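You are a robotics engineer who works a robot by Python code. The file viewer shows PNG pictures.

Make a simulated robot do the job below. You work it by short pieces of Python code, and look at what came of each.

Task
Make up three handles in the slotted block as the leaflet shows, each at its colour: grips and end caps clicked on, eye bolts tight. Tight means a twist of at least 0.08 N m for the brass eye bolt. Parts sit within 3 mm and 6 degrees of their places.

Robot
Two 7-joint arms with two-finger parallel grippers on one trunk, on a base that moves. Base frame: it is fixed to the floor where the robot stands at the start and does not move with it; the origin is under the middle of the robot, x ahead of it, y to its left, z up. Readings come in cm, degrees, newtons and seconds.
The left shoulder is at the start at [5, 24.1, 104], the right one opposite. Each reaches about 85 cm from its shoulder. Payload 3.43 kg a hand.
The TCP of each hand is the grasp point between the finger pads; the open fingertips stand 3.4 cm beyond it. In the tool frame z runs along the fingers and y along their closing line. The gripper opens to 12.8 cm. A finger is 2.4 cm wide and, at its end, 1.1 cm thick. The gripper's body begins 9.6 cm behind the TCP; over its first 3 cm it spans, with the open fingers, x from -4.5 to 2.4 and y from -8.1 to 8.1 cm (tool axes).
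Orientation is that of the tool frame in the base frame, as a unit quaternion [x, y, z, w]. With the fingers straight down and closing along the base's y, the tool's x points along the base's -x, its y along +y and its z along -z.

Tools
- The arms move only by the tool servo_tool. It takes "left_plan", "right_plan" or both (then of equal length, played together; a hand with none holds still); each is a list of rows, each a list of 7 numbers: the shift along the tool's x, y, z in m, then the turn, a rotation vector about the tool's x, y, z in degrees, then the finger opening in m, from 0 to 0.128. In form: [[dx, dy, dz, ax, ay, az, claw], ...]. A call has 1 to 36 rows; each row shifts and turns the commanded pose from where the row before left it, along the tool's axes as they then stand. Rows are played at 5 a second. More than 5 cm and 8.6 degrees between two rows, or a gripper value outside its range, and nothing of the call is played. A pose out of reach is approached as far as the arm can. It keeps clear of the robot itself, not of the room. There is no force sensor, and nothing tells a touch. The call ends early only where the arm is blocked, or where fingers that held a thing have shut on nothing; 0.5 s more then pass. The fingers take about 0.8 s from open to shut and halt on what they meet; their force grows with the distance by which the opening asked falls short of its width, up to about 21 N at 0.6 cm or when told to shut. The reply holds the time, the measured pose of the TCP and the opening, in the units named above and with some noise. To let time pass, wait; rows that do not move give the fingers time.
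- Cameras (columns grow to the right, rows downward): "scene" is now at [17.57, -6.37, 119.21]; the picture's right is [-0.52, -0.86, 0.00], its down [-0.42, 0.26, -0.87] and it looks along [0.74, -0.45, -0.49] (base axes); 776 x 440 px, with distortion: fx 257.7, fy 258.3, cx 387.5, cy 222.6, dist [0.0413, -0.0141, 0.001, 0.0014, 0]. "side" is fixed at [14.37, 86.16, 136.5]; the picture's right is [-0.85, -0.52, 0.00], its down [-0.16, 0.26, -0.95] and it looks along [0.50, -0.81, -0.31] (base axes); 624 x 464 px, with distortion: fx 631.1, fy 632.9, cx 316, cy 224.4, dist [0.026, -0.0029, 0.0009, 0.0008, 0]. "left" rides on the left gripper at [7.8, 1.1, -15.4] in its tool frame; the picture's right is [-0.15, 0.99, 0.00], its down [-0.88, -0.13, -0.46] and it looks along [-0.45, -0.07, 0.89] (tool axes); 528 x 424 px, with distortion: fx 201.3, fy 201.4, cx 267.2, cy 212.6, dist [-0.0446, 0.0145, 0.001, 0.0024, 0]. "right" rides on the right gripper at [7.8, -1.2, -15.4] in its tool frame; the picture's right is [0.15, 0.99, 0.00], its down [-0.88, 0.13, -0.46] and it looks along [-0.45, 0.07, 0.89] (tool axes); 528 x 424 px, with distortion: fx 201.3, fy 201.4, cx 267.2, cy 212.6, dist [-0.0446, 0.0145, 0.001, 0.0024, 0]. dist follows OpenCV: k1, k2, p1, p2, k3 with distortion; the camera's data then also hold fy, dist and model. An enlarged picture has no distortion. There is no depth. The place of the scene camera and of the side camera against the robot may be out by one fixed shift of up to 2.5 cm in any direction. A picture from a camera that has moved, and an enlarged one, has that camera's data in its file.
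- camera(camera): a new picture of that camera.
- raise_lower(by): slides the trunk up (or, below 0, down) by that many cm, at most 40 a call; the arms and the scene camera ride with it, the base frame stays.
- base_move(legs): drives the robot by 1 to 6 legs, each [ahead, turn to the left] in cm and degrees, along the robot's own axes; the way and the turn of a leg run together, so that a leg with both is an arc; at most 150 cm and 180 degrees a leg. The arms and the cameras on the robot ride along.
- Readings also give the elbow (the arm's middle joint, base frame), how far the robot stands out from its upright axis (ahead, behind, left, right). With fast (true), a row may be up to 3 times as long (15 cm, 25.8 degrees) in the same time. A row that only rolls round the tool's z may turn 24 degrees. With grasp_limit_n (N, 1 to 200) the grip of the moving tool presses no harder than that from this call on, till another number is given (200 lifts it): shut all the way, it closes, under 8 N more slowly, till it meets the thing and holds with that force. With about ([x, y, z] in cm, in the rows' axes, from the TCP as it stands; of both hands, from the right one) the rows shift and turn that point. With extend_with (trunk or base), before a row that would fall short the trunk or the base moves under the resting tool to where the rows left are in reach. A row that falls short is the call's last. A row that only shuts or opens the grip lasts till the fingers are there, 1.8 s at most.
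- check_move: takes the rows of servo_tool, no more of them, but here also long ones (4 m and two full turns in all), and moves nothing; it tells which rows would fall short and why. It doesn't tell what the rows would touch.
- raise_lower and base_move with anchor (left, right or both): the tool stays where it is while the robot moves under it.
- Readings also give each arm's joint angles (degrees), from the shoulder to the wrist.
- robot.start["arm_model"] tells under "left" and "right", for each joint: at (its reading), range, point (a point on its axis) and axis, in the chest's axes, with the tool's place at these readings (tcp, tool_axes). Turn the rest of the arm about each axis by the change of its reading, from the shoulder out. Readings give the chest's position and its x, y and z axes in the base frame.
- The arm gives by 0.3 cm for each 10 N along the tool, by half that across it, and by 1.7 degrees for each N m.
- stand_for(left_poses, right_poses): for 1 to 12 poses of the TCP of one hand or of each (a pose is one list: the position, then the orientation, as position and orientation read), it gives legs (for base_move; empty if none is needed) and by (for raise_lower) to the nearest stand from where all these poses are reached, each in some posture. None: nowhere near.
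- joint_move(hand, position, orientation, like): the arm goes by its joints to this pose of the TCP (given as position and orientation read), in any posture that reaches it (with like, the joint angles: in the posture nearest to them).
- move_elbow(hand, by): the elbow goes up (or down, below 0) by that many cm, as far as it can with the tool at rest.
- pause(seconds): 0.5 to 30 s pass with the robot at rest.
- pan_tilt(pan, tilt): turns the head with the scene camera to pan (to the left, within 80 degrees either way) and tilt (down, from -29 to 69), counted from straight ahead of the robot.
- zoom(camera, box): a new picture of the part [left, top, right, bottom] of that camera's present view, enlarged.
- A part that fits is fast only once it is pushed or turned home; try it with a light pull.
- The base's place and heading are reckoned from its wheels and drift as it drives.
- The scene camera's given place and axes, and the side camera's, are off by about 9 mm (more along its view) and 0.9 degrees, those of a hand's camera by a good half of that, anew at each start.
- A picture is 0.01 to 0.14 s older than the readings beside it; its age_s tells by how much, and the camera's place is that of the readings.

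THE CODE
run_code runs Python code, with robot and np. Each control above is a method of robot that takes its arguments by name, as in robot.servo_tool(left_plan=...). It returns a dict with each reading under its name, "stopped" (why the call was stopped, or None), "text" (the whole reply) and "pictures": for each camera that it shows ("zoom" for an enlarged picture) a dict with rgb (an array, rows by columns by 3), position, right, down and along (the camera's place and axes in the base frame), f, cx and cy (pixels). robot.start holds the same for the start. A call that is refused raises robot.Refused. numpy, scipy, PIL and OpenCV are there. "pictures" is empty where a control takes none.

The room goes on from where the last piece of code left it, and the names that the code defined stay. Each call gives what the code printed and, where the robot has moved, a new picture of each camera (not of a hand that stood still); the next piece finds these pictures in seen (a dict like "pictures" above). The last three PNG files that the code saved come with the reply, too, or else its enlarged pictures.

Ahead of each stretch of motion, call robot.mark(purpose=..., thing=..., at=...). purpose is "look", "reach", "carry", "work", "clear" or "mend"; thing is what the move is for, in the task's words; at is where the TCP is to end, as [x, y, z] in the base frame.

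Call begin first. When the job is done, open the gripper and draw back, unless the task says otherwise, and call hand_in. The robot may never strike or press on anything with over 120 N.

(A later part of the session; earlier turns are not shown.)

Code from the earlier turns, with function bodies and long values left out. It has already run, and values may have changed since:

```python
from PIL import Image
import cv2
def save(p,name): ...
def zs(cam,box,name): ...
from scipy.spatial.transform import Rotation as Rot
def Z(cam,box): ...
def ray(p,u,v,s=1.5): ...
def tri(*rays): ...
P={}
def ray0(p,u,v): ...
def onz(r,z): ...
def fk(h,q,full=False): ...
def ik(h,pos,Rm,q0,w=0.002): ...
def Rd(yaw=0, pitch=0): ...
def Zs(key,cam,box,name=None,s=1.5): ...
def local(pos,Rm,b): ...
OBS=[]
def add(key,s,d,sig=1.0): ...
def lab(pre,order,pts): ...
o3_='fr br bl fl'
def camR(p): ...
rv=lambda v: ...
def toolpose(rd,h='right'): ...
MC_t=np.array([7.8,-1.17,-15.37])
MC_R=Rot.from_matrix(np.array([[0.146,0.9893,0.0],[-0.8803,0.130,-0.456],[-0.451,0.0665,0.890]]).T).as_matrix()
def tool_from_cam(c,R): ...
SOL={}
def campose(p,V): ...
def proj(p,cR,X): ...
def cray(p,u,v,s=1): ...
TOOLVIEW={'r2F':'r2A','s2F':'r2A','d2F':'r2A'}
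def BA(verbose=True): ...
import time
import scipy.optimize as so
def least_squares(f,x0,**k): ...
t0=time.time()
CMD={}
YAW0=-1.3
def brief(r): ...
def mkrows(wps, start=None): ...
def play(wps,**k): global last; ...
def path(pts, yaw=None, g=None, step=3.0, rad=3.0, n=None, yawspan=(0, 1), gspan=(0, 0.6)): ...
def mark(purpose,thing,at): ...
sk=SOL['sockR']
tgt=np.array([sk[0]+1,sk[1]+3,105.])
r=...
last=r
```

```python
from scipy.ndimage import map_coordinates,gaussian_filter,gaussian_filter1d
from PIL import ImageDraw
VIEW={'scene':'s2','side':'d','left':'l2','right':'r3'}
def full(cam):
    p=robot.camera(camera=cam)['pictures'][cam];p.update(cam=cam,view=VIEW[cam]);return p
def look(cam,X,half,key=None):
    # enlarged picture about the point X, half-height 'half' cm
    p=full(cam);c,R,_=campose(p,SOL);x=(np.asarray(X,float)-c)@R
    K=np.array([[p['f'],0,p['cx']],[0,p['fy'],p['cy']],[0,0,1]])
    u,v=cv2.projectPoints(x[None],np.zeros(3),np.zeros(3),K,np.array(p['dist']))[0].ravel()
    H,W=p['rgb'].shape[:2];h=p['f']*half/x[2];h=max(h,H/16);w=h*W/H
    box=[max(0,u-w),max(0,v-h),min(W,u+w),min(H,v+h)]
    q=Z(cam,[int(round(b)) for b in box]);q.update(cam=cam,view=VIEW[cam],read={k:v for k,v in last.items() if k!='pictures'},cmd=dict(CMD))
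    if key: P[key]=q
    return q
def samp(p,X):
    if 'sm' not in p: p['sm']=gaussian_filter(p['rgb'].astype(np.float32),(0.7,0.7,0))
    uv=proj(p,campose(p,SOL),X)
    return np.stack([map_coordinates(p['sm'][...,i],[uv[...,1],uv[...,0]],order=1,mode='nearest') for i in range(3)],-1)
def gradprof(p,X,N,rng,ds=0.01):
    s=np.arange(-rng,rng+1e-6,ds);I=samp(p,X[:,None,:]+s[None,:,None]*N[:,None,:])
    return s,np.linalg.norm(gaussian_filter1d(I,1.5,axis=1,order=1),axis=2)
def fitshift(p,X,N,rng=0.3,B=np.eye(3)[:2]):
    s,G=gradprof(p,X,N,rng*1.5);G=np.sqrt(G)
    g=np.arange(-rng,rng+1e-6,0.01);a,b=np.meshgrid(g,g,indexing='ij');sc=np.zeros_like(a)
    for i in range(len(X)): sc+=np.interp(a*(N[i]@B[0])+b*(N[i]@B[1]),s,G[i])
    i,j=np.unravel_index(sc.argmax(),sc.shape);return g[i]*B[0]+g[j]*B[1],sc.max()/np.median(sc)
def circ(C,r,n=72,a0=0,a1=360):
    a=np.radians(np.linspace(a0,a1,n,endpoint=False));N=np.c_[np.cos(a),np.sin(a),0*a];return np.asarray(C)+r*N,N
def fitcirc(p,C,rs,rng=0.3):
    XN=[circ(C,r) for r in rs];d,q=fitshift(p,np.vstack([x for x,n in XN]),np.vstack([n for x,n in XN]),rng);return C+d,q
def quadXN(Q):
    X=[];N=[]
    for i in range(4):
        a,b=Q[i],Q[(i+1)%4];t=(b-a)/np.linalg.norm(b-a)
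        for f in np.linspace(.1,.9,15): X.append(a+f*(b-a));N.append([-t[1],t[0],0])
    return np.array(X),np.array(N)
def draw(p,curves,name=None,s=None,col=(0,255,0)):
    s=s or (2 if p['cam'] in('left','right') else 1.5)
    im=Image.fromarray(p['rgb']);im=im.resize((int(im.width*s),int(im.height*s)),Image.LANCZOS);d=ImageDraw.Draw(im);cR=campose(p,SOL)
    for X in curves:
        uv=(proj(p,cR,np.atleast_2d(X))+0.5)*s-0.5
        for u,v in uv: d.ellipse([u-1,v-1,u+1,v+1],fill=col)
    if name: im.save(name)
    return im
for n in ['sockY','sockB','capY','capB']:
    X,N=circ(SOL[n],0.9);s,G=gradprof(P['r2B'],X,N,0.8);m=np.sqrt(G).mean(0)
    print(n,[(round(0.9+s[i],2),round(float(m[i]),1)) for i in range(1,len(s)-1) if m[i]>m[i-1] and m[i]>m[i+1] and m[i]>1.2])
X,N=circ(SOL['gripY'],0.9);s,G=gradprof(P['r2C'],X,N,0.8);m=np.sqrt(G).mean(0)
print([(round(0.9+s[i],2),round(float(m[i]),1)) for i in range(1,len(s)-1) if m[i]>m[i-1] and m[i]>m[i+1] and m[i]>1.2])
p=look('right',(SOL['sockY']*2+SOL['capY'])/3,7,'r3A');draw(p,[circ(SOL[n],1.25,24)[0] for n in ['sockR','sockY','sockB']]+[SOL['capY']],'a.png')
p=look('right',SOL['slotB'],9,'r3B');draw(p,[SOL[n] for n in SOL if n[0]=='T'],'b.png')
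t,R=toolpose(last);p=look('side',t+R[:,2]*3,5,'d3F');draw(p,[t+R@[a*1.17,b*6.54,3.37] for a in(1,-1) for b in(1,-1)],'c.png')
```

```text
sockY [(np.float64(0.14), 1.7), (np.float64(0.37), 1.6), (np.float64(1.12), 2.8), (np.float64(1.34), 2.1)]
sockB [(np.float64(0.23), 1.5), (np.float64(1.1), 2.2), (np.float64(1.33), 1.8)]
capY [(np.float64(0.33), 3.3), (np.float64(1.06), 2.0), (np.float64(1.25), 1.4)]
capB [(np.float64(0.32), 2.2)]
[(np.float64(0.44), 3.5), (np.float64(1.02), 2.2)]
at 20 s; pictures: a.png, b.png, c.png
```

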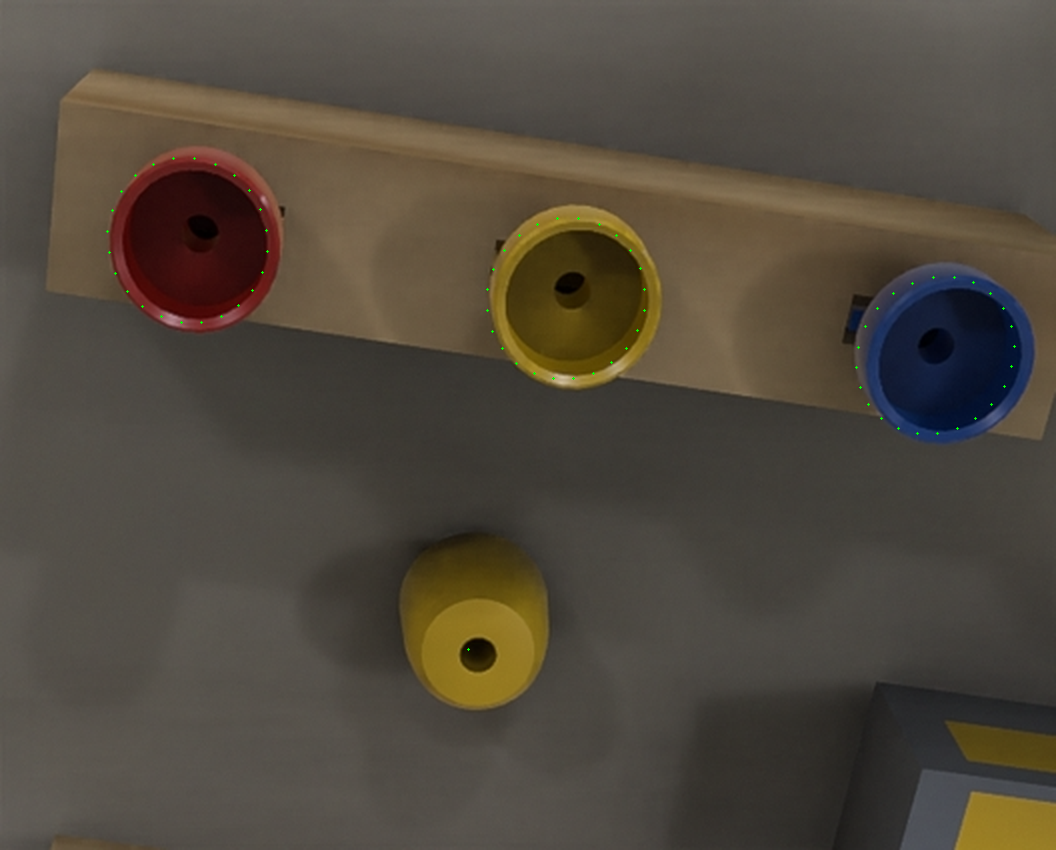

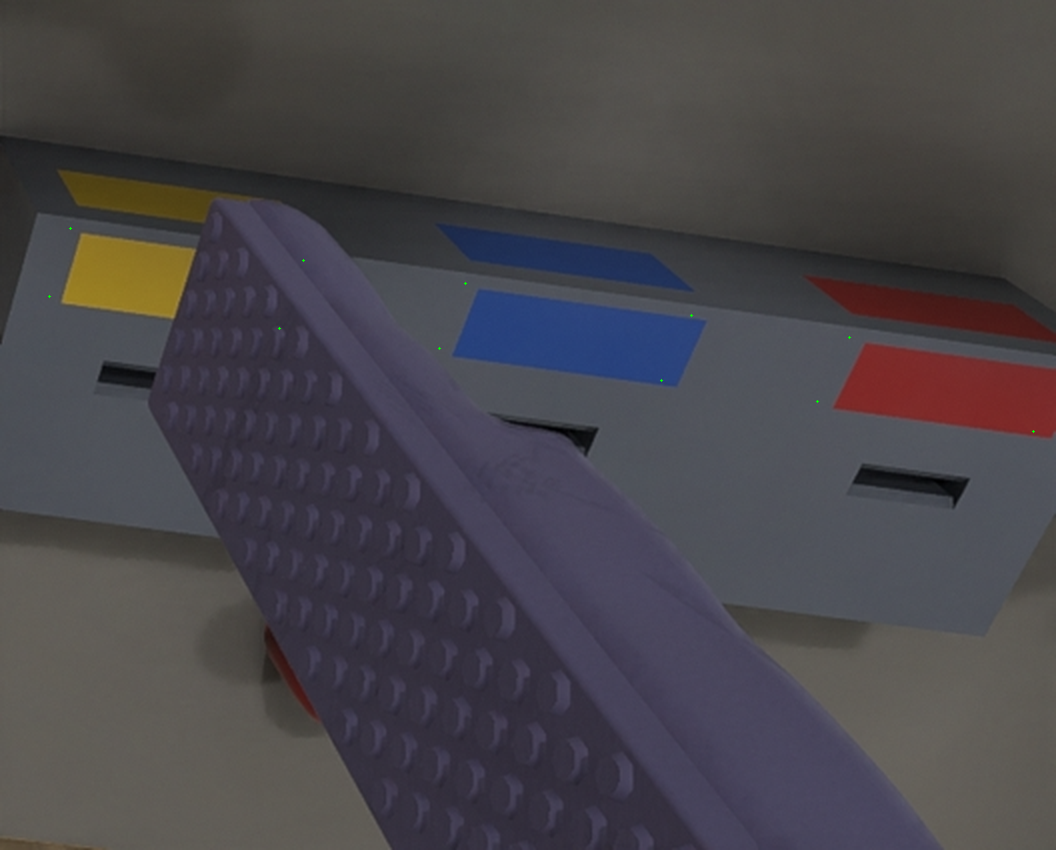

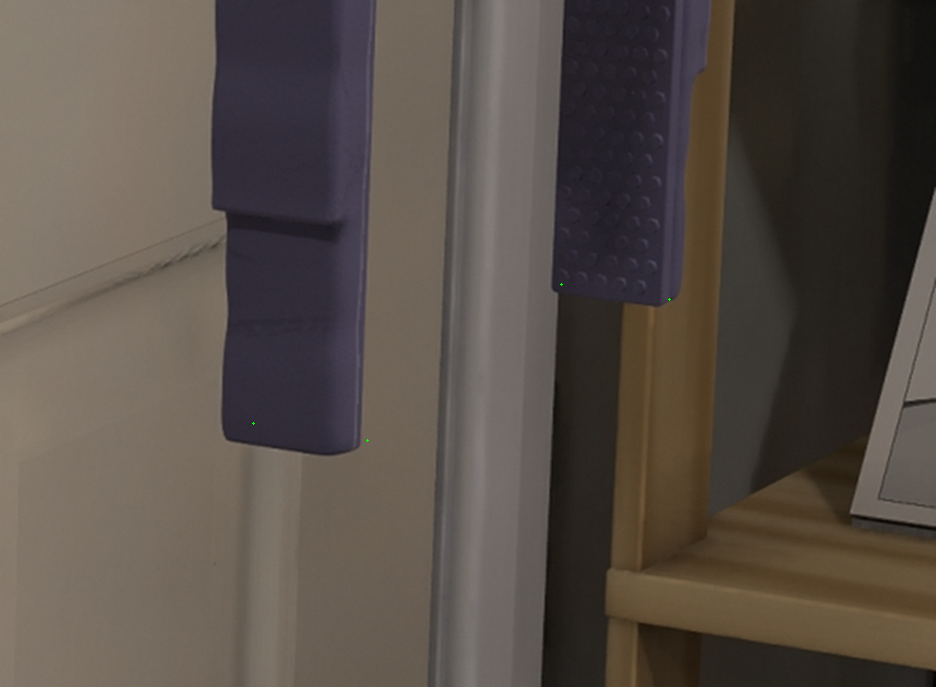

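```python
def addX(key,n,X,sig=1.0):
    u,v=proj(P[key],campose(P[key],SOL),X);OBS.append((key,n,u,v,sig))
RAD={'sock':[1.11],'cap':[0.32],'grip':[0.44]}
for n in ['sockR','sockY','sockB','capY']:
    C,q=fitcirc(P['r3A'],SOL[n],RAD[n[:-1]]);print(n,C-SOL[n],q,(proj(P['r3A'],campose(P['r3A'],SOL),C)+.5)*2);addX('r3A',n,C)
add('r3B',2,{'TY_fr':(82,233),'TY_br':(61,302),**lab('TB',o3_,[(479,289),(453,355),(678,387),(707,321)]),'TR_fr':(866,343),'TR_br':(833,407),'slotR':(908,486),'blk_tr':(39,211),'blk_tlb':(985,636)})
add('d3F',1.5,{'#--':(553,293),'#+-':(661,307),'#++':(360,448)},1.5);TOOLVIEW['d3F']='r3A'
BA()
sk=SOL['sockR']
wps=path([[sk[0],sk[1],97],[sk[0],sk[1],sk[2]+3.4+1.5]],g=4.4,rad=5)
print(robot.check_move(right_plan=mkrows(wps))['text'])
```

```text
sockR [0.04 0.11 0.  ] 2.0775339714629237 [195.2  245.63]
sockY [0.03 0.17 0.  ] 2.1513840286529997 [576.87 303.86]
sockB [0.02 0.24 0.  ] 2.1524556966691275 [950.24 360.59]
capY [0.08 0.2  0.  ] 2.9329888690371355 [478.61 655.01]
rms 0.6065392585468908 4
mleft [-0.14  0.62  0.94  0.43 -0.13 -0.4 ] [0.11 0.12 0.1  0.11 0.08 0.1 ]
mright [ 0.15 -0.08  0.32 -0.28  0.06  0.03] [0.03 0.04 0.06 0.08 0.08 0.06]
ep1 [ 0.31  0.43 -0.42] [0.11 0.13 0.09]
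fing [1.16 0.07 3.37] [0.01 0.02 0.04]
vs0 [ 0.33 -0.3  -0.94  0.3  -0.18  0.17] [0.15 0.12 0.11 0.04 0.09 0.1 ]
vd [ 0.25 -0.89 -0.89  0.17  0.17 -0.34] [0.24 0.28 0.14 0.04 0.07 0.09]
vs2 [-0.64 -0.05 -1.11  0.38 -0.13  0.31] [0.1  0.07 0.07 0.04 0.08 0.09]
vr2 [-0.02 -0.02  0.04 -0.04  0.05  0.07] [0.04 0.04 0.03 0.05 0.05 0.05]
vl2 [0.01 0.01 0.02 0.08 0.03 0.02] [0.04 0.04 0.04 0.07 0.07 0.07]
vl1 [-0.   -0.   -0.02 -0.08  0.08 -0.  ] [0.04 0.04 0.04 0.07 0.07 0.07]
vr1 [ 0.01  0.01  0.02  0.06 -0.04 -0.02] [0.04 0.04 0.04 0.06 0.06 0.07]
vr3 [ 0.    0.01 -0.05 -0.02 -0.05 -0.02] [0.04 0.04 0.03 0.05 0.06 0.06]
sockB [ 71.31 -32.65  84.37] [0.05 0.04 0.08]
sockY [ 71.17 -38.61  84.38] [0.05 0.04 0.08]
sockR [ 71.04 -44.57  84.38] [0.05 0.05 0.08]
capY [ 78.4  -39.01  80.65] [0.06 0.05 0.09]
capB [ 95.18 -42.48  80.66] [0.08 0.07 0.09]
capR [ 91.   -19.65  80.66] [0.08 0.06 0.09]
gripY [85.22 12.84 90.4 ] [0.09 0.11 0.07]
gripR [85.1   6.87 90.4 ] [0.09 0.1  0.07]
gripB [84.96  0.91 90.4 ] [0.08 0.09 0.07]
hole1 [ 86.25 -33.    82.61] [0.06 0.05 0.09]
hole2 [ 86.11 -38.96  82.64] [0.07 0.06 0.09]
hole3 [ 86.01 -44.95  82.61] [0.06 0.06 0.09]
rackc [ 69.88 -30.13  82.07] [0.06 0.05 0.09]
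rackb [ 69.88 -30.11  77.68] [0.06 0.05 0.1 ]
blk_tl [79.55 -6.93 82.14] [0.07 0.07 0.09]
blk_bl [79.57 -6.92 77.68] [0.08 0.07 0.1 ]
blk_tlb [86.51 -7.07 82.14] [0.08 0.08 0.09]
blk_tr [ 79.01 -30.74  82.14] [0.06 0.05 0.09]
blk_trb [ 85.91 -30.97  82.14] [0.07 0.05 0.09]
slotR [ 82.94 -10.46  82.13] [0.07 0.07 0.09]
slotB [ 82.73 -18.93  82.14] [0.07 0.06 0.09]
slotY [ 82.55 -27.39  82.14] [0.06 0.05 0.09]
floorR [ 71.06 -44.61  83.31] [0.06 0.08 0.13]
floorY [ 71.18 -38.57  83.38] [0.06 0.07 0.13]
floorB [ 71.33 -32.65  83.28] [0.06 0.06 0.13]
br_bl [ 87.77 -31.02  82.59] [0.08 0.06 0.11]
br_fl [ 84.76 -30.94  82.67] [0.08 0.06 0.11]
rack_fr [ 69.52 -47.    82.15] [0.06 0.08 0.13]
mat_br [ 98.03 -49.97  77.77] [0.12 0.1  0.14]
mat_bl [99.37 17.17 77.89] [0.21 0.17 0.2 ]
eye1 [ 86.51 -32.82  94.89] [0.06 0.05 0.07]
eye2 [ 86.38 -38.81  94.89] [0.07 0.06 0.08]
eye3 [ 86.26 -44.78  94.9 ] [0.07 0.08 0.08]
col1 [ 86.51 -32.82  93.38] [0.07 0.06 0.08]
col2 [ 86.41 -38.83  93.38] [0.07 0.06 0.08]
col3 [ 86.25 -44.79  93.41] [0.07 0.08 0.08]
every row is in reach
at 20 s; pictures: scene, side
```

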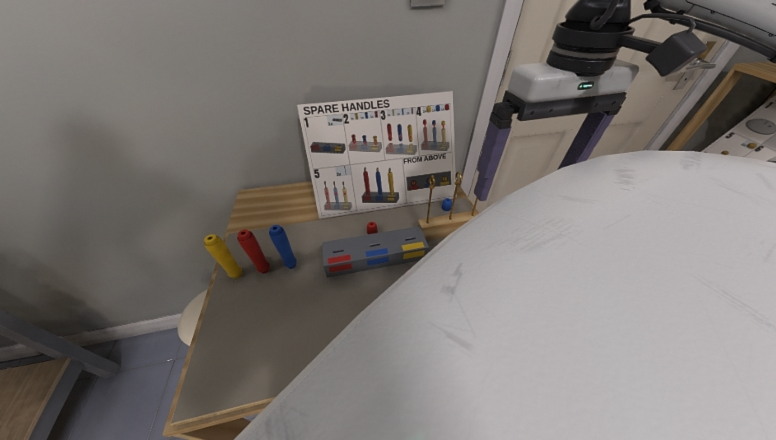

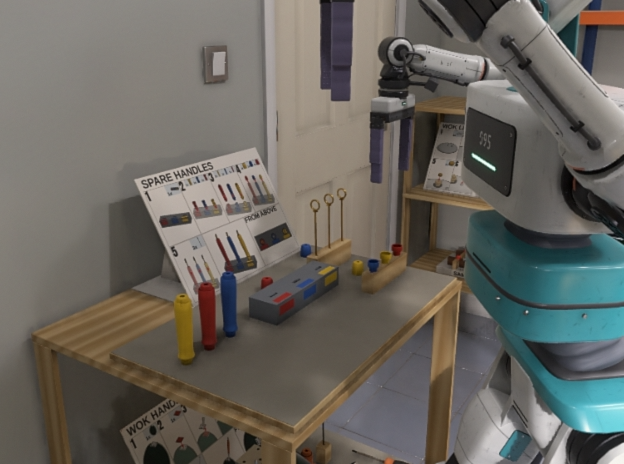

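```python
NV=[3]
def newview():
    NV[0]+=1;VIEW['right']='r%d'%NV[0];return NV[0]
def camtool():
    return campose(full('right'),SOL)[2]
def fingerpts(t,R,g=None):
    g=last['right_finger_gap'] if g is None else g;f=SOL['fing']
    return [t+R@[a*f[0],b*(g/2+f[1]),f[2]] for a in(1,-1) for b in(1,-1)]
play(wps);i=newview();t,R=camtool();print(t,np.degrees(R[:2,2]))
p=look('right',SOL['sockR']+[2,2,0],6,'r4A');draw(p,[circ(SOL[n],1.1,24)[0] for n in ['sockR','sockY','sockB']]+[SOL['capY']]+fingerpts(t,R),'a.png')
p=look('side',SOL['sockR']+[0,0,1],5,'d4F');draw(p,fingerpts(t,R)+[circ(SOL['sockR'],1.1,24)[0]],'b.png')
p=look('left',SOL['sockR']+[0,0,1],5,'l4F');draw(p,fingerpts(t,R)+[circ(SOL['sockR'],1.1,24)[0]],'c.png')
```

```text
t 21.6 pos [ 71.09 -44.46  89.17] cmd [ 71.04 -44.57  89.28] yaw -1.4 tilt [-0.23 -0.23] gap 4.37 q [74.4, 128.8, -92.0, 133.2, -92.6, 73.3, -138.0] chest [28.87, -14.49, 116.9]  
[ 71.12 -44.33  89.26] [-0.26 -0.18]
at 22 s; pictures: scene, right, side, a.png, b.png, c.png
```

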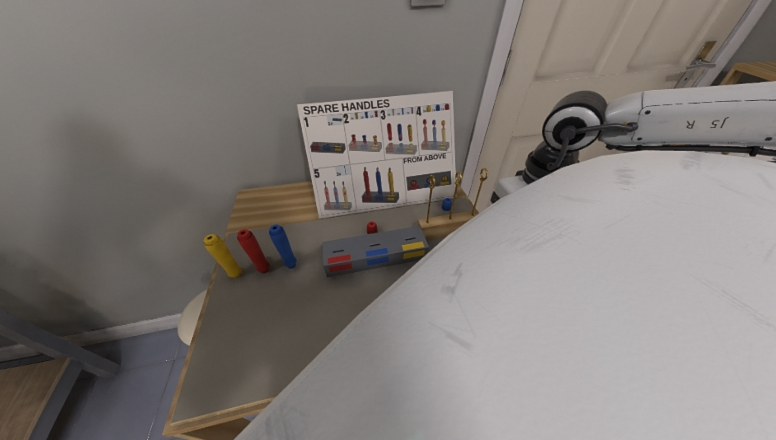

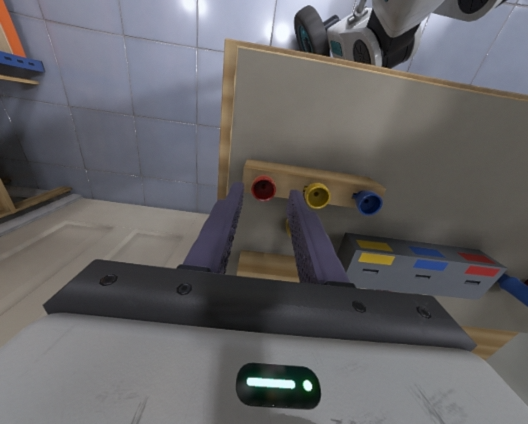

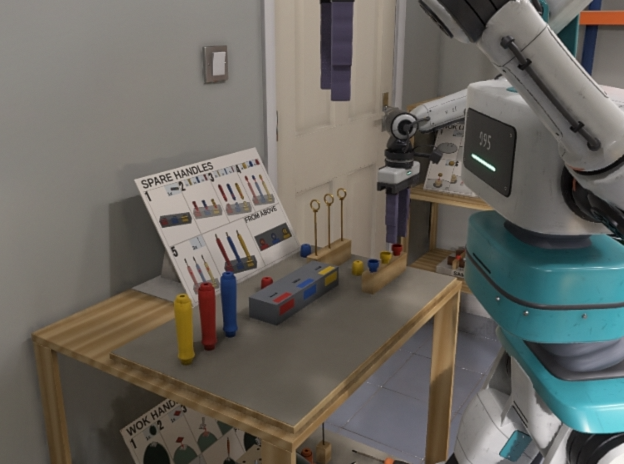

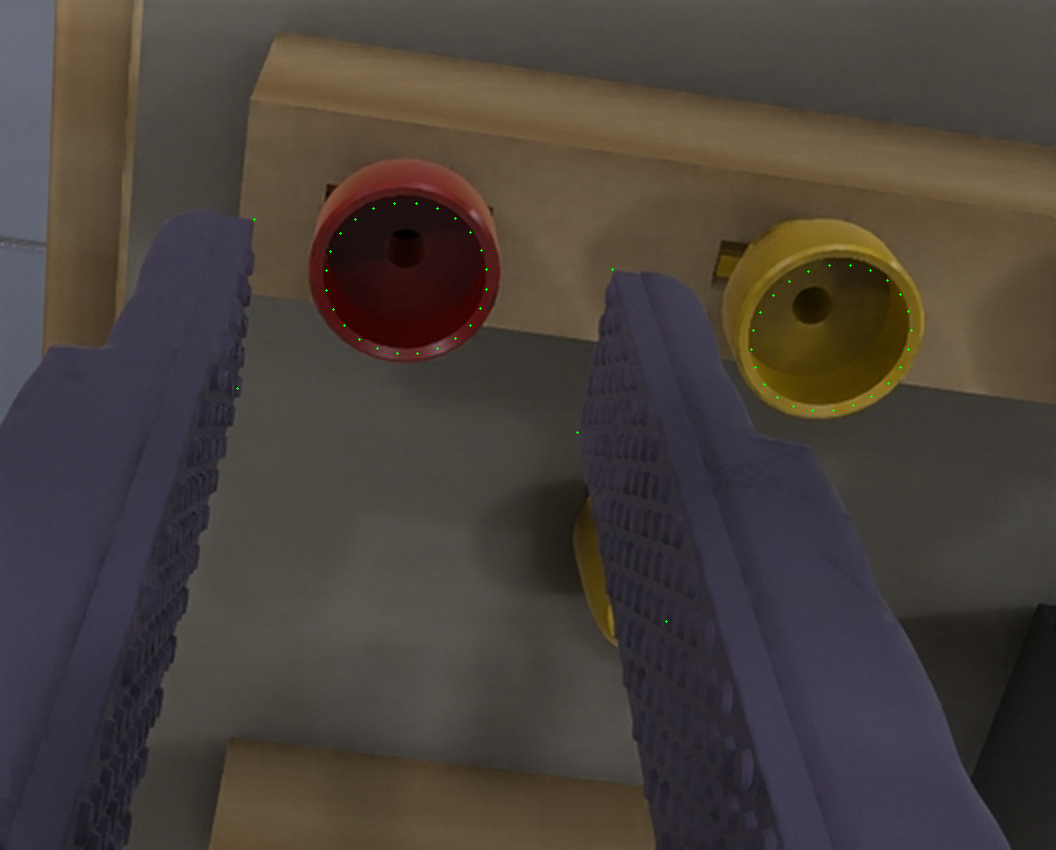

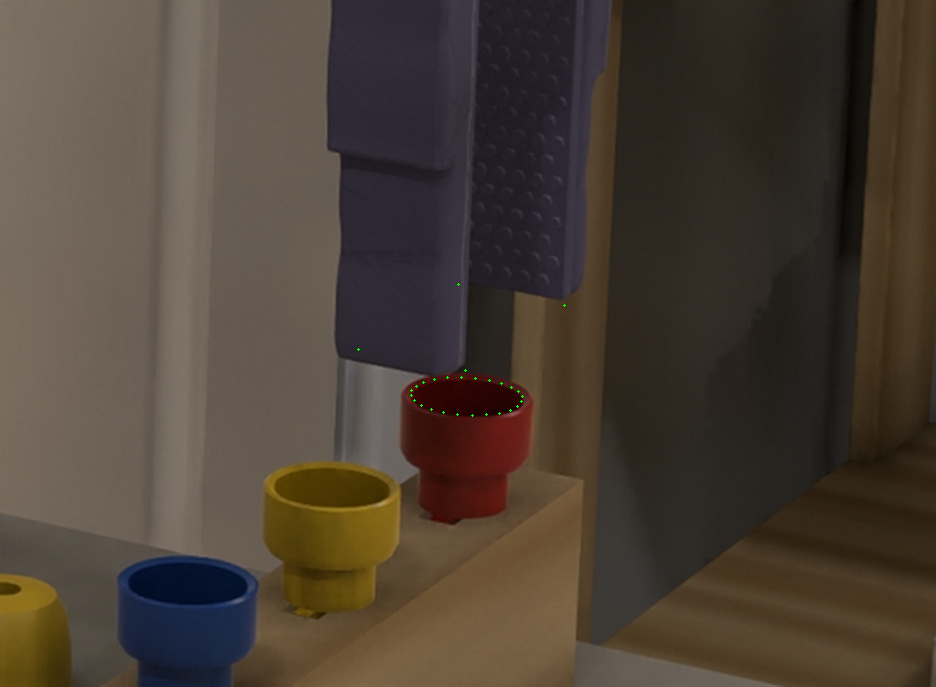

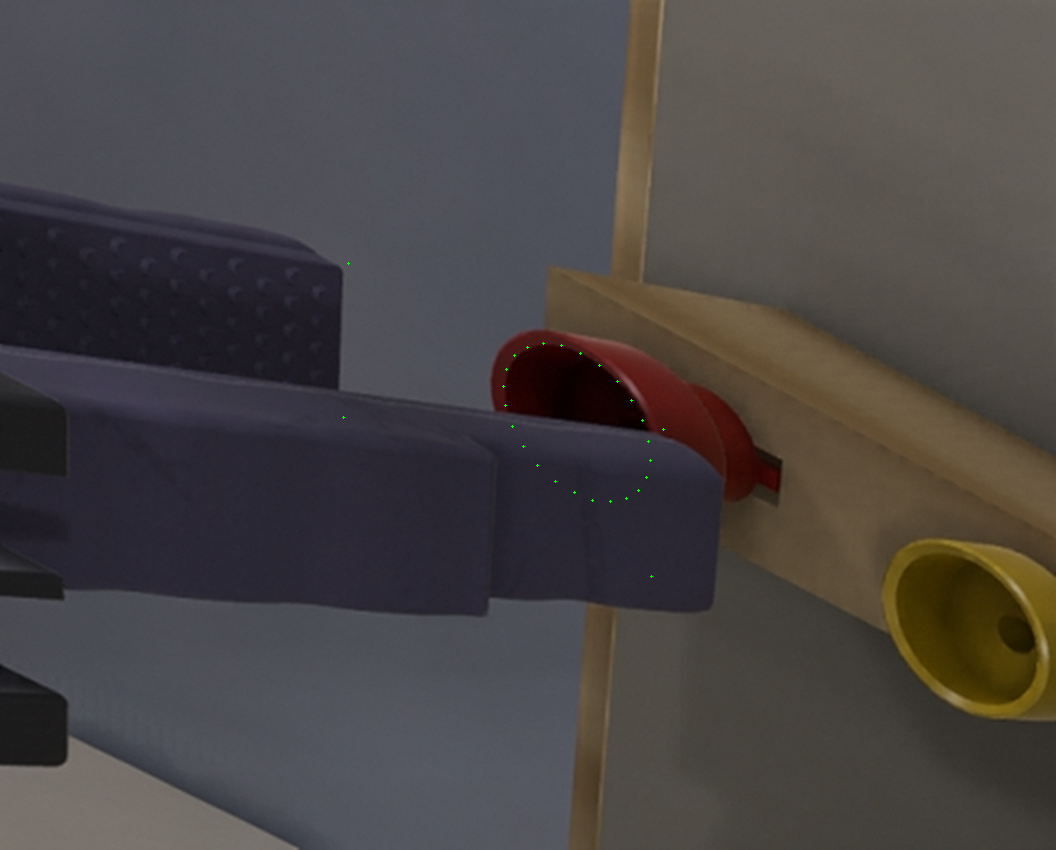

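```python
print(P['l4F']['position'],P['l2A']['position'],P['l4F']['along'],P['l2A']['along'],full('scene')['position'],P['s2A']['position'])
FRZ={'l2':P['l2A'],'s2':P['s2A'],'d':P['d2A']}
_campose=campose
def campose(p,V):
    if p['view'] in FRZ: p=FRZ[p['view']]
    return _campose(p,V)
def labelquad(c): return np.array([SOL['T%s_%s'%(c,o)] for o in 'bl br fr fl'.split()])
def addlabels(key,cs,rng=0.3):
    for c in cs:
        Q=labelquad(c);d,q=fitshift(P[key],*quadXN(Q),rng);print('label',c,d,round(q,1))
        for o,X in zip('bl br fr fl'.split(),Q): addX(key,'T%s_%s'%(c,o),X+d,1.5)
for n in ['sockR','sockY']:
    C,q=fitcirc(P['r4A'],SOL[n],RAD[n[:-1]]);print(n,C-SOL[n],q);addX('r4A',n,C)
add('r4A',2,{'rack_fr':(251,98),'#+-':(252,220),'#++':(614,270)})
add('d4F',1.5,{'#+-':(564,299),'#++':(466,365)},1.0);TOOLVIEW['d4F']='r4A'
add('l4F',2,{'#+-':(343,266)},1.5);TOOLVIEW['l4F']='r4A'
look('right',SOL['slotB']-[2,1,0],13,'r4B');addlabels('r4B','YBR')
look('right',SOL['sockB'],4,'r4C');C,q=fitcirc(P['r4C'],SOL['sockB'],[1.11]);addX('r4C','sockB',C,1.5)
BA();t,R=camtool();print(t,np.degrees(R[:2,2]),t+R[:,2]*3-SOL['sockR'])
draw(P['r4B'],[SOL[n] for n in SOL if n[0]=='T'],'b.png')
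```

```text
[ 51.     5.09 144.18] [ 51.     5.1  144.18] [ 0.4   0.21 -0.89] [ 0.4   0.21 -0.89] [ 44.92 -12.91 129.02] [ 44.92 -12.91 129.11]
sockR [-0.09 -0.05  0.  ] 2.1449021558875985
sockY [-0.1  -0.07  0.  ] 2.16500712662172
label Y [-0.15 -0.12 -0.  ] 2.0
label B [-0.17 -0.19 -0.  ] 1.9
label R [-0.19 -0.24 -0.  ] 2.0
rms 0.604218715608965 4
mleft [-0.03  0.66  0.89  0.43 -0.15 -0.38] [0.09 0.11 0.09 0.1  0.08 0.09]
mright [ 0.16 -0.08  0.26 -0.3   0.02  0.06] [0.03 0.03 0.05 0.08 0.07 0.06]
ep1 [ 0.21  0.37 -0.42] [0.1  0.11 0.09]
fing [1.17 0.09 3.37] [0.01 0.01 0.04]
vs0 [ 0.19 -0.22 -0.96  0.3  -0.18  0.15] [0.11 0.11 0.1  0.04 0.08 0.09]
vd [ 0.11 -0.61 -0.86  0.17  0.17 -0.34] [0.2  0.18 0.13 0.03 0.06 0.08]
vs2 [-0.72 -0.   -1.1   0.38 -0.14  0.29] [0.07 0.06 0.07 0.04 0.07 0.08]
vr2 [-0.01 -0.01  0.04 -0.05  0.06  0.09] [0.03 0.03 0.03 0.05 0.05 0.05]
vl2 [0.01 0.01 0.02 0.08 0.03 0.02] [0.04 0.04 0.04 0.07 0.07 0.07]
vl1 [-0.   -0.   -0.02 -0.08  0.08 -0.  ] [0.04 0.04 0.04 0.07 0.07 0.07]
vr1 [ 0.01  0.01  0.02  0.07 -0.04 -0.01] [0.04 0.04 0.04 0.06 0.06 0.07]
vr3 [ 0.   -0.   -0.08 -0.03 -0.02 -0.01] [0.03 0.03 0.03 0.05 0.06 0.05]
vr4 [-0.   -0.    0.03  0.01 -0.05 -0.05] [0.03 0.03 0.03 0.05 0.07 0.05]
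sockB [ 71.29 -32.65  84.28] [0.04 0.03 0.05]
sockY [ 71.16 -38.62  84.28] [0.04 0.03 0.05]
sockR [ 71.02 -44.61  84.28] [0.04 0.03 0.05]
capY [ 78.41 -39.03  80.55] [0.04 0.04 0.06]
capB [ 95.23 -42.52  80.56] [0.06 0.06 0.06]
capR [ 91.05 -19.63  80.55] [0.06 0.05 0.06]
gripY [85.26 12.95 90.33] [0.08 0.08 0.06]
gripR [85.13  6.96 90.33] [0.07 0.07 0.06]
gripB [85.    0.98 90.33] [0.07 0.06 0.06]
hole1 [ 86.29 -33.01  82.52] [0.05 0.04 0.06]
hole2 [ 86.14 -38.98  82.54] [0.05 0.05 0.06]
hole3 [ 86.04 -44.99  82.52] [0.05 0.05 0.06]
rackc [ 69.87 -30.13  81.97] [0.05 0.04 0.06]
rackb [ 69.87 -30.11  77.57] [0.05 0.05 0.06]
blk_tl [79.57 -6.87 82.04] [0.06 0.05 0.06]
blk_bl [79.59 -6.86 77.57] [0.07 0.06 0.06]
blk_tlb [86.54 -7.02 82.04] [0.06 0.06 0.06]
blk_tr [ 79.02 -30.74  82.04] [0.04 0.04 0.06]
blk_trb [ 85.94 -30.97  82.04] [0.05 0.05 0.06]
slotR [ 82.97 -10.41  82.04] [0.06 0.05 0.06]
slotB [ 82.75 -18.91  82.04] [0.05 0.05 0.06]
slotY [ 82.58 -27.38  82.04] [0.05 0.04 0.06]
floorR [ 71.04 -44.65  83.22] [0.05 0.07 0.11]
floorY [ 71.16 -38.59  83.29] [0.05 0.06 0.11]
floorB [ 71.32 -32.65  83.19] [0.05 0.05 0.11]
br_bl [ 87.81 -31.03  82.5 ] [0.07 0.05 0.09]
br_fl [ 84.79 -30.94  82.57] [0.06 0.05 0.09]
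rack_fr [ 69.48 -47.07  81.99] [0.04 0.04 0.07]
mat_br [ 98.09 -50.03  77.66] [0.1  0.08 0.12]
mat_bl [99.44 17.28 77.79] [0.19 0.14 0.19]
eye1 [ 86.54 -32.84  94.82] [0.05 0.05 0.06]
eye2 [ 86.42 -38.84  94.82] [0.05 0.05 0.06]
eye3 [ 86.29 -44.83  94.82] [0.06 0.07 0.07]
col1 [ 86.55 -32.83  93.3 ] [0.06 0.05 0.06]
col2 [ 86.45 -38.86  93.31] [0.06 0.06 0.06]
col3 [ 86.28 -44.83  93.33] [0.06 0.07 0.07]
[ 71.13 -44.34  89.3 ] [-0.22 -0.16] [0.1  0.26 2.02]
at 22 s; pictures: b.png
```

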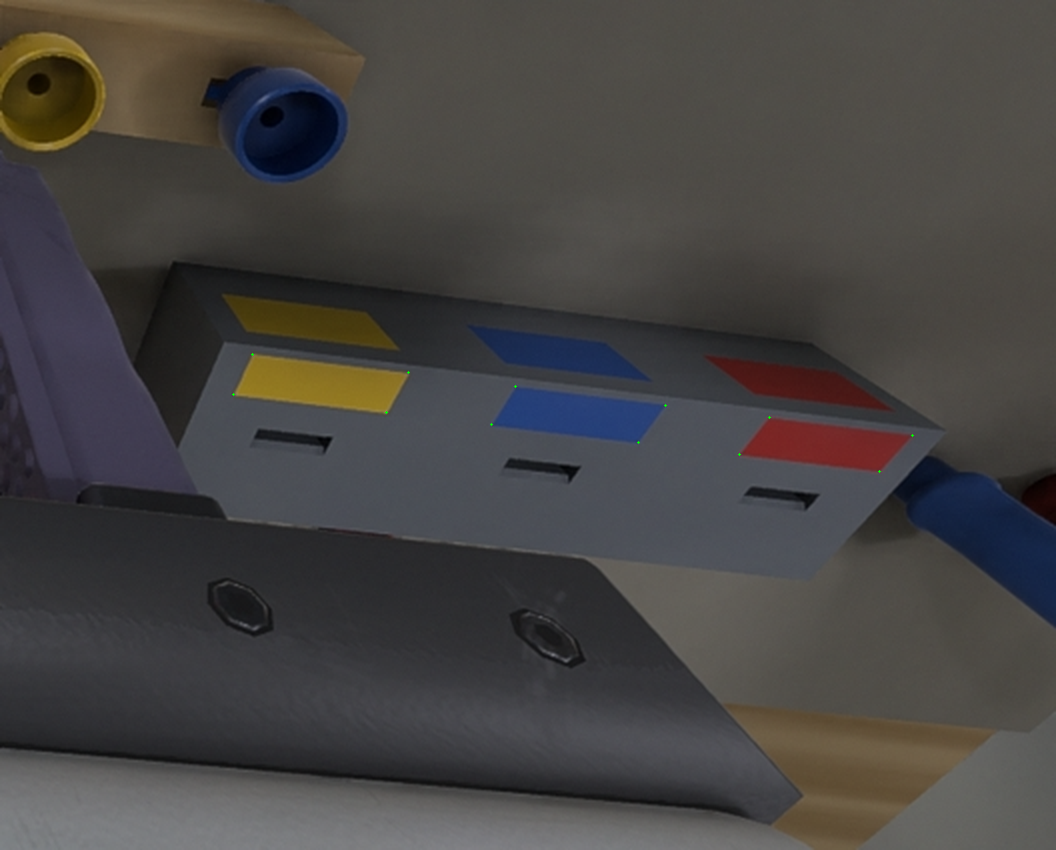

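```python
def tip(d=3.0):
    t,R=camtool();return t+R[:,2]*d
def go(wps,**k):
    r=play(wps,**k);newview();t,R=camtool();print('   cam-tool',t,'err',t-CMD['p'],'tilt',np.degrees(R[:2,2]),'yaw %.2f'%np.degrees(np.arctan2(-R[0,1],R[1,1])));return r
def grip(g,**k): return go([(CMD['p'],CMD['yaw'],g)],**k)
e=tip()-SOL['sockR']
tg=np.array([CMD['p'][0]-e[0],CMD['p'][1]-e[1]*0.8,86.0])
go(path([tg],step=1.5));e=tip()-SOL['sockR'];print(e)
if np.abs(e[:2]).max()<0.15:
    grip(0)
    t,R=camtool()
    p=look('right',SOL['sockR'],4);draw(p,[circ(SOL['sockR'],1.1,24)[0]]+fingerpts(t,R),'a.png')
    p=look('side',SOL['sockR']+[0,0,1],5);draw(p,fingerpts(t,R)+[circ(SOL['sockR'],1.1,24)[0]],'b.png')
```

```text
t 23.0 pos [ 70.92 -44.71  86.02] cmd [ 70.93 -44.77  86.  ] yaw -1.4 tilt [-0.23 -0.23] gap 4.37 q [74.7, 126.7, -99.2, 131.7, -97.7, 68.1, -136.8] chest [28.87, -14.48, 117.04]  
   cam-tool [ 71.03 -44.7   86.13] err [0.1  0.07 0.13] tilt [-0.15 -0.21] yaw -1.24
[ 0.   -0.11 -1.16]
t 23.9 pos [ 70.92 -44.73  86.01] cmd [ 70.93 -44.77  86.  ] yaw -1.4 tilt [-0.23 -0.23] gap 2.59 q [74.7, 126.7, -99.2, 131.7, -97.7, 68.1, -136.9] chest [28.87, -14.49, 117.04]  
   cam-tool [ 71.03 -44.73  86.12] err [0.1  0.05 0.12] tilt [-0.15 -0.21] yaw -1.26
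at 24 s; pictures: scene, right, side, a.png, b.png
```

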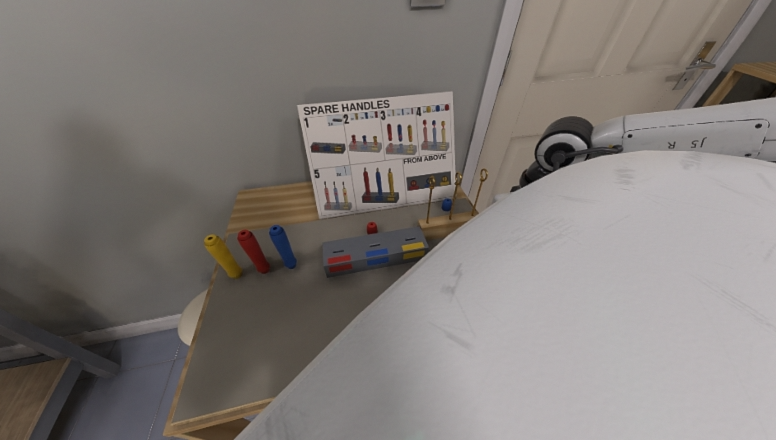

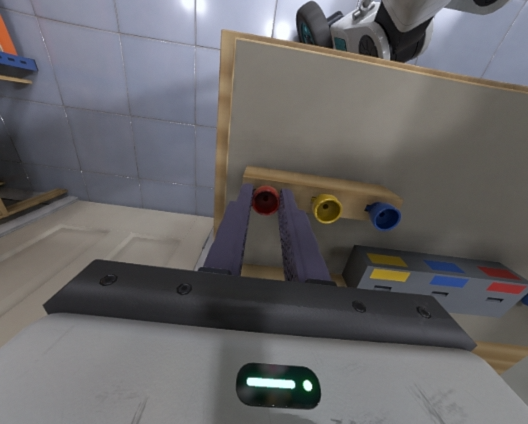

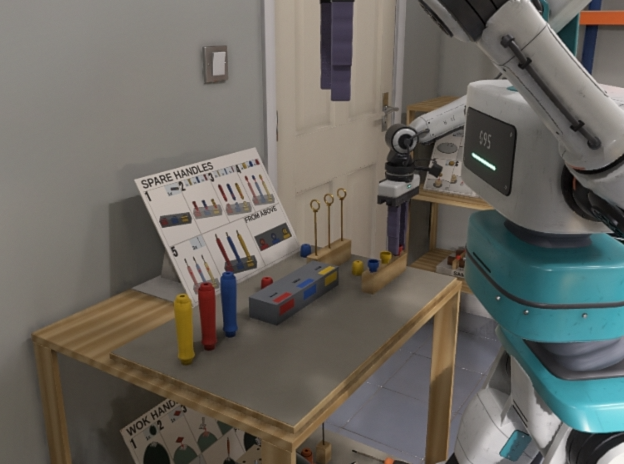

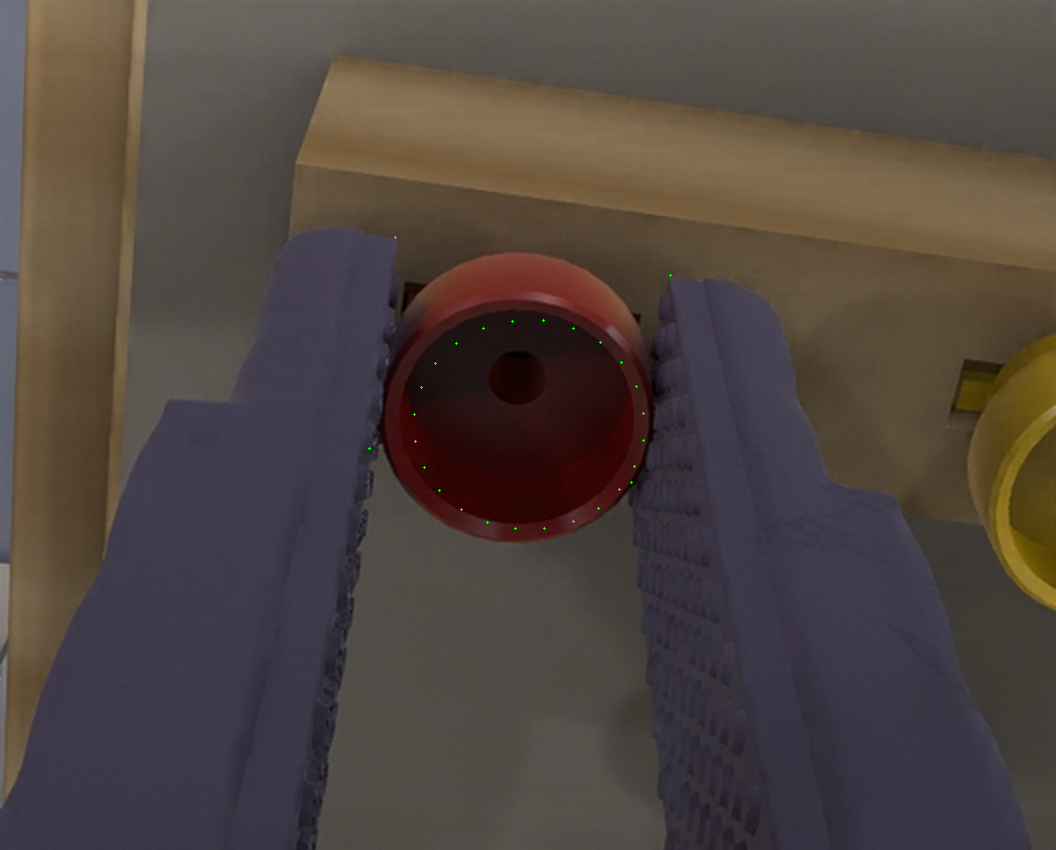

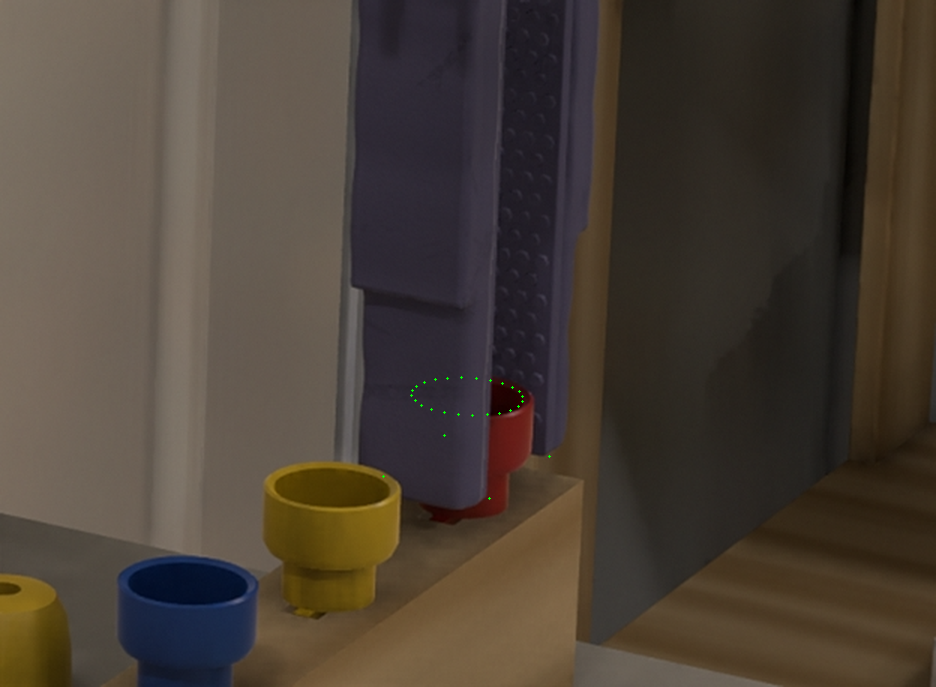

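```python
sl=SOL['slotR'];p0=CMD['p'].copy()
mark('carry','red socket (tang piece)',[sl[0],sl[1],86.0])
wps=path([p0+[0,0,9],[sl[0]-0.05,sl[1],95],[sl[0]-0.05,sl[1],91.2]],rad=[4,3],step=2.8)
print(len(wps),robot.check_move(right_plan=mkrows(wps))['text'])
go(wps)
def slotquad(c,L=2.65,W=0.72):
    R=rv([0,0,YAW0]);return np.array([SOL['slot'+c]+R@[a*W/2,b*L/2,0] for a,b in [(1,1),(1,-1),(-1,-1),(-1,1)]])
def three(X,half,curves,keys=(None,)*3,cams=('right','side','scene')):
    out=[]
    for cam,n,k in zip(cams,'abc',keys):
        p=look(cam,X,half,k);draw(p,curves,n+'.png');out.append(p)
    return out
t,R=camtool()
ps=three(sl+[0,0,3],5,[slotquad('R'),labelquad('R')]+fingerpts(t,R),('r7A','d7F','s7F'))
```

```text
19 every row is in reach
t 28.2 pos [ 82.77 -10.41  91.16] cmd [ 82.92 -10.41  91.2 ] yaw -1.4 tilt [0.35 0.34] gap 2.59 q [76.0, 55.8, -75.3, 102.8, -97.2, 94.4, -96.9] chest [28.77, -14.44, 116.76]  
   cam-tool [ 82.9  -10.22  91.23] err [-0.02  0.2   0.03] tilt [0.25 0.34] yaw -1.29
at 28 s; pictures: scene, right, side, a.png, b.png, c.png
```

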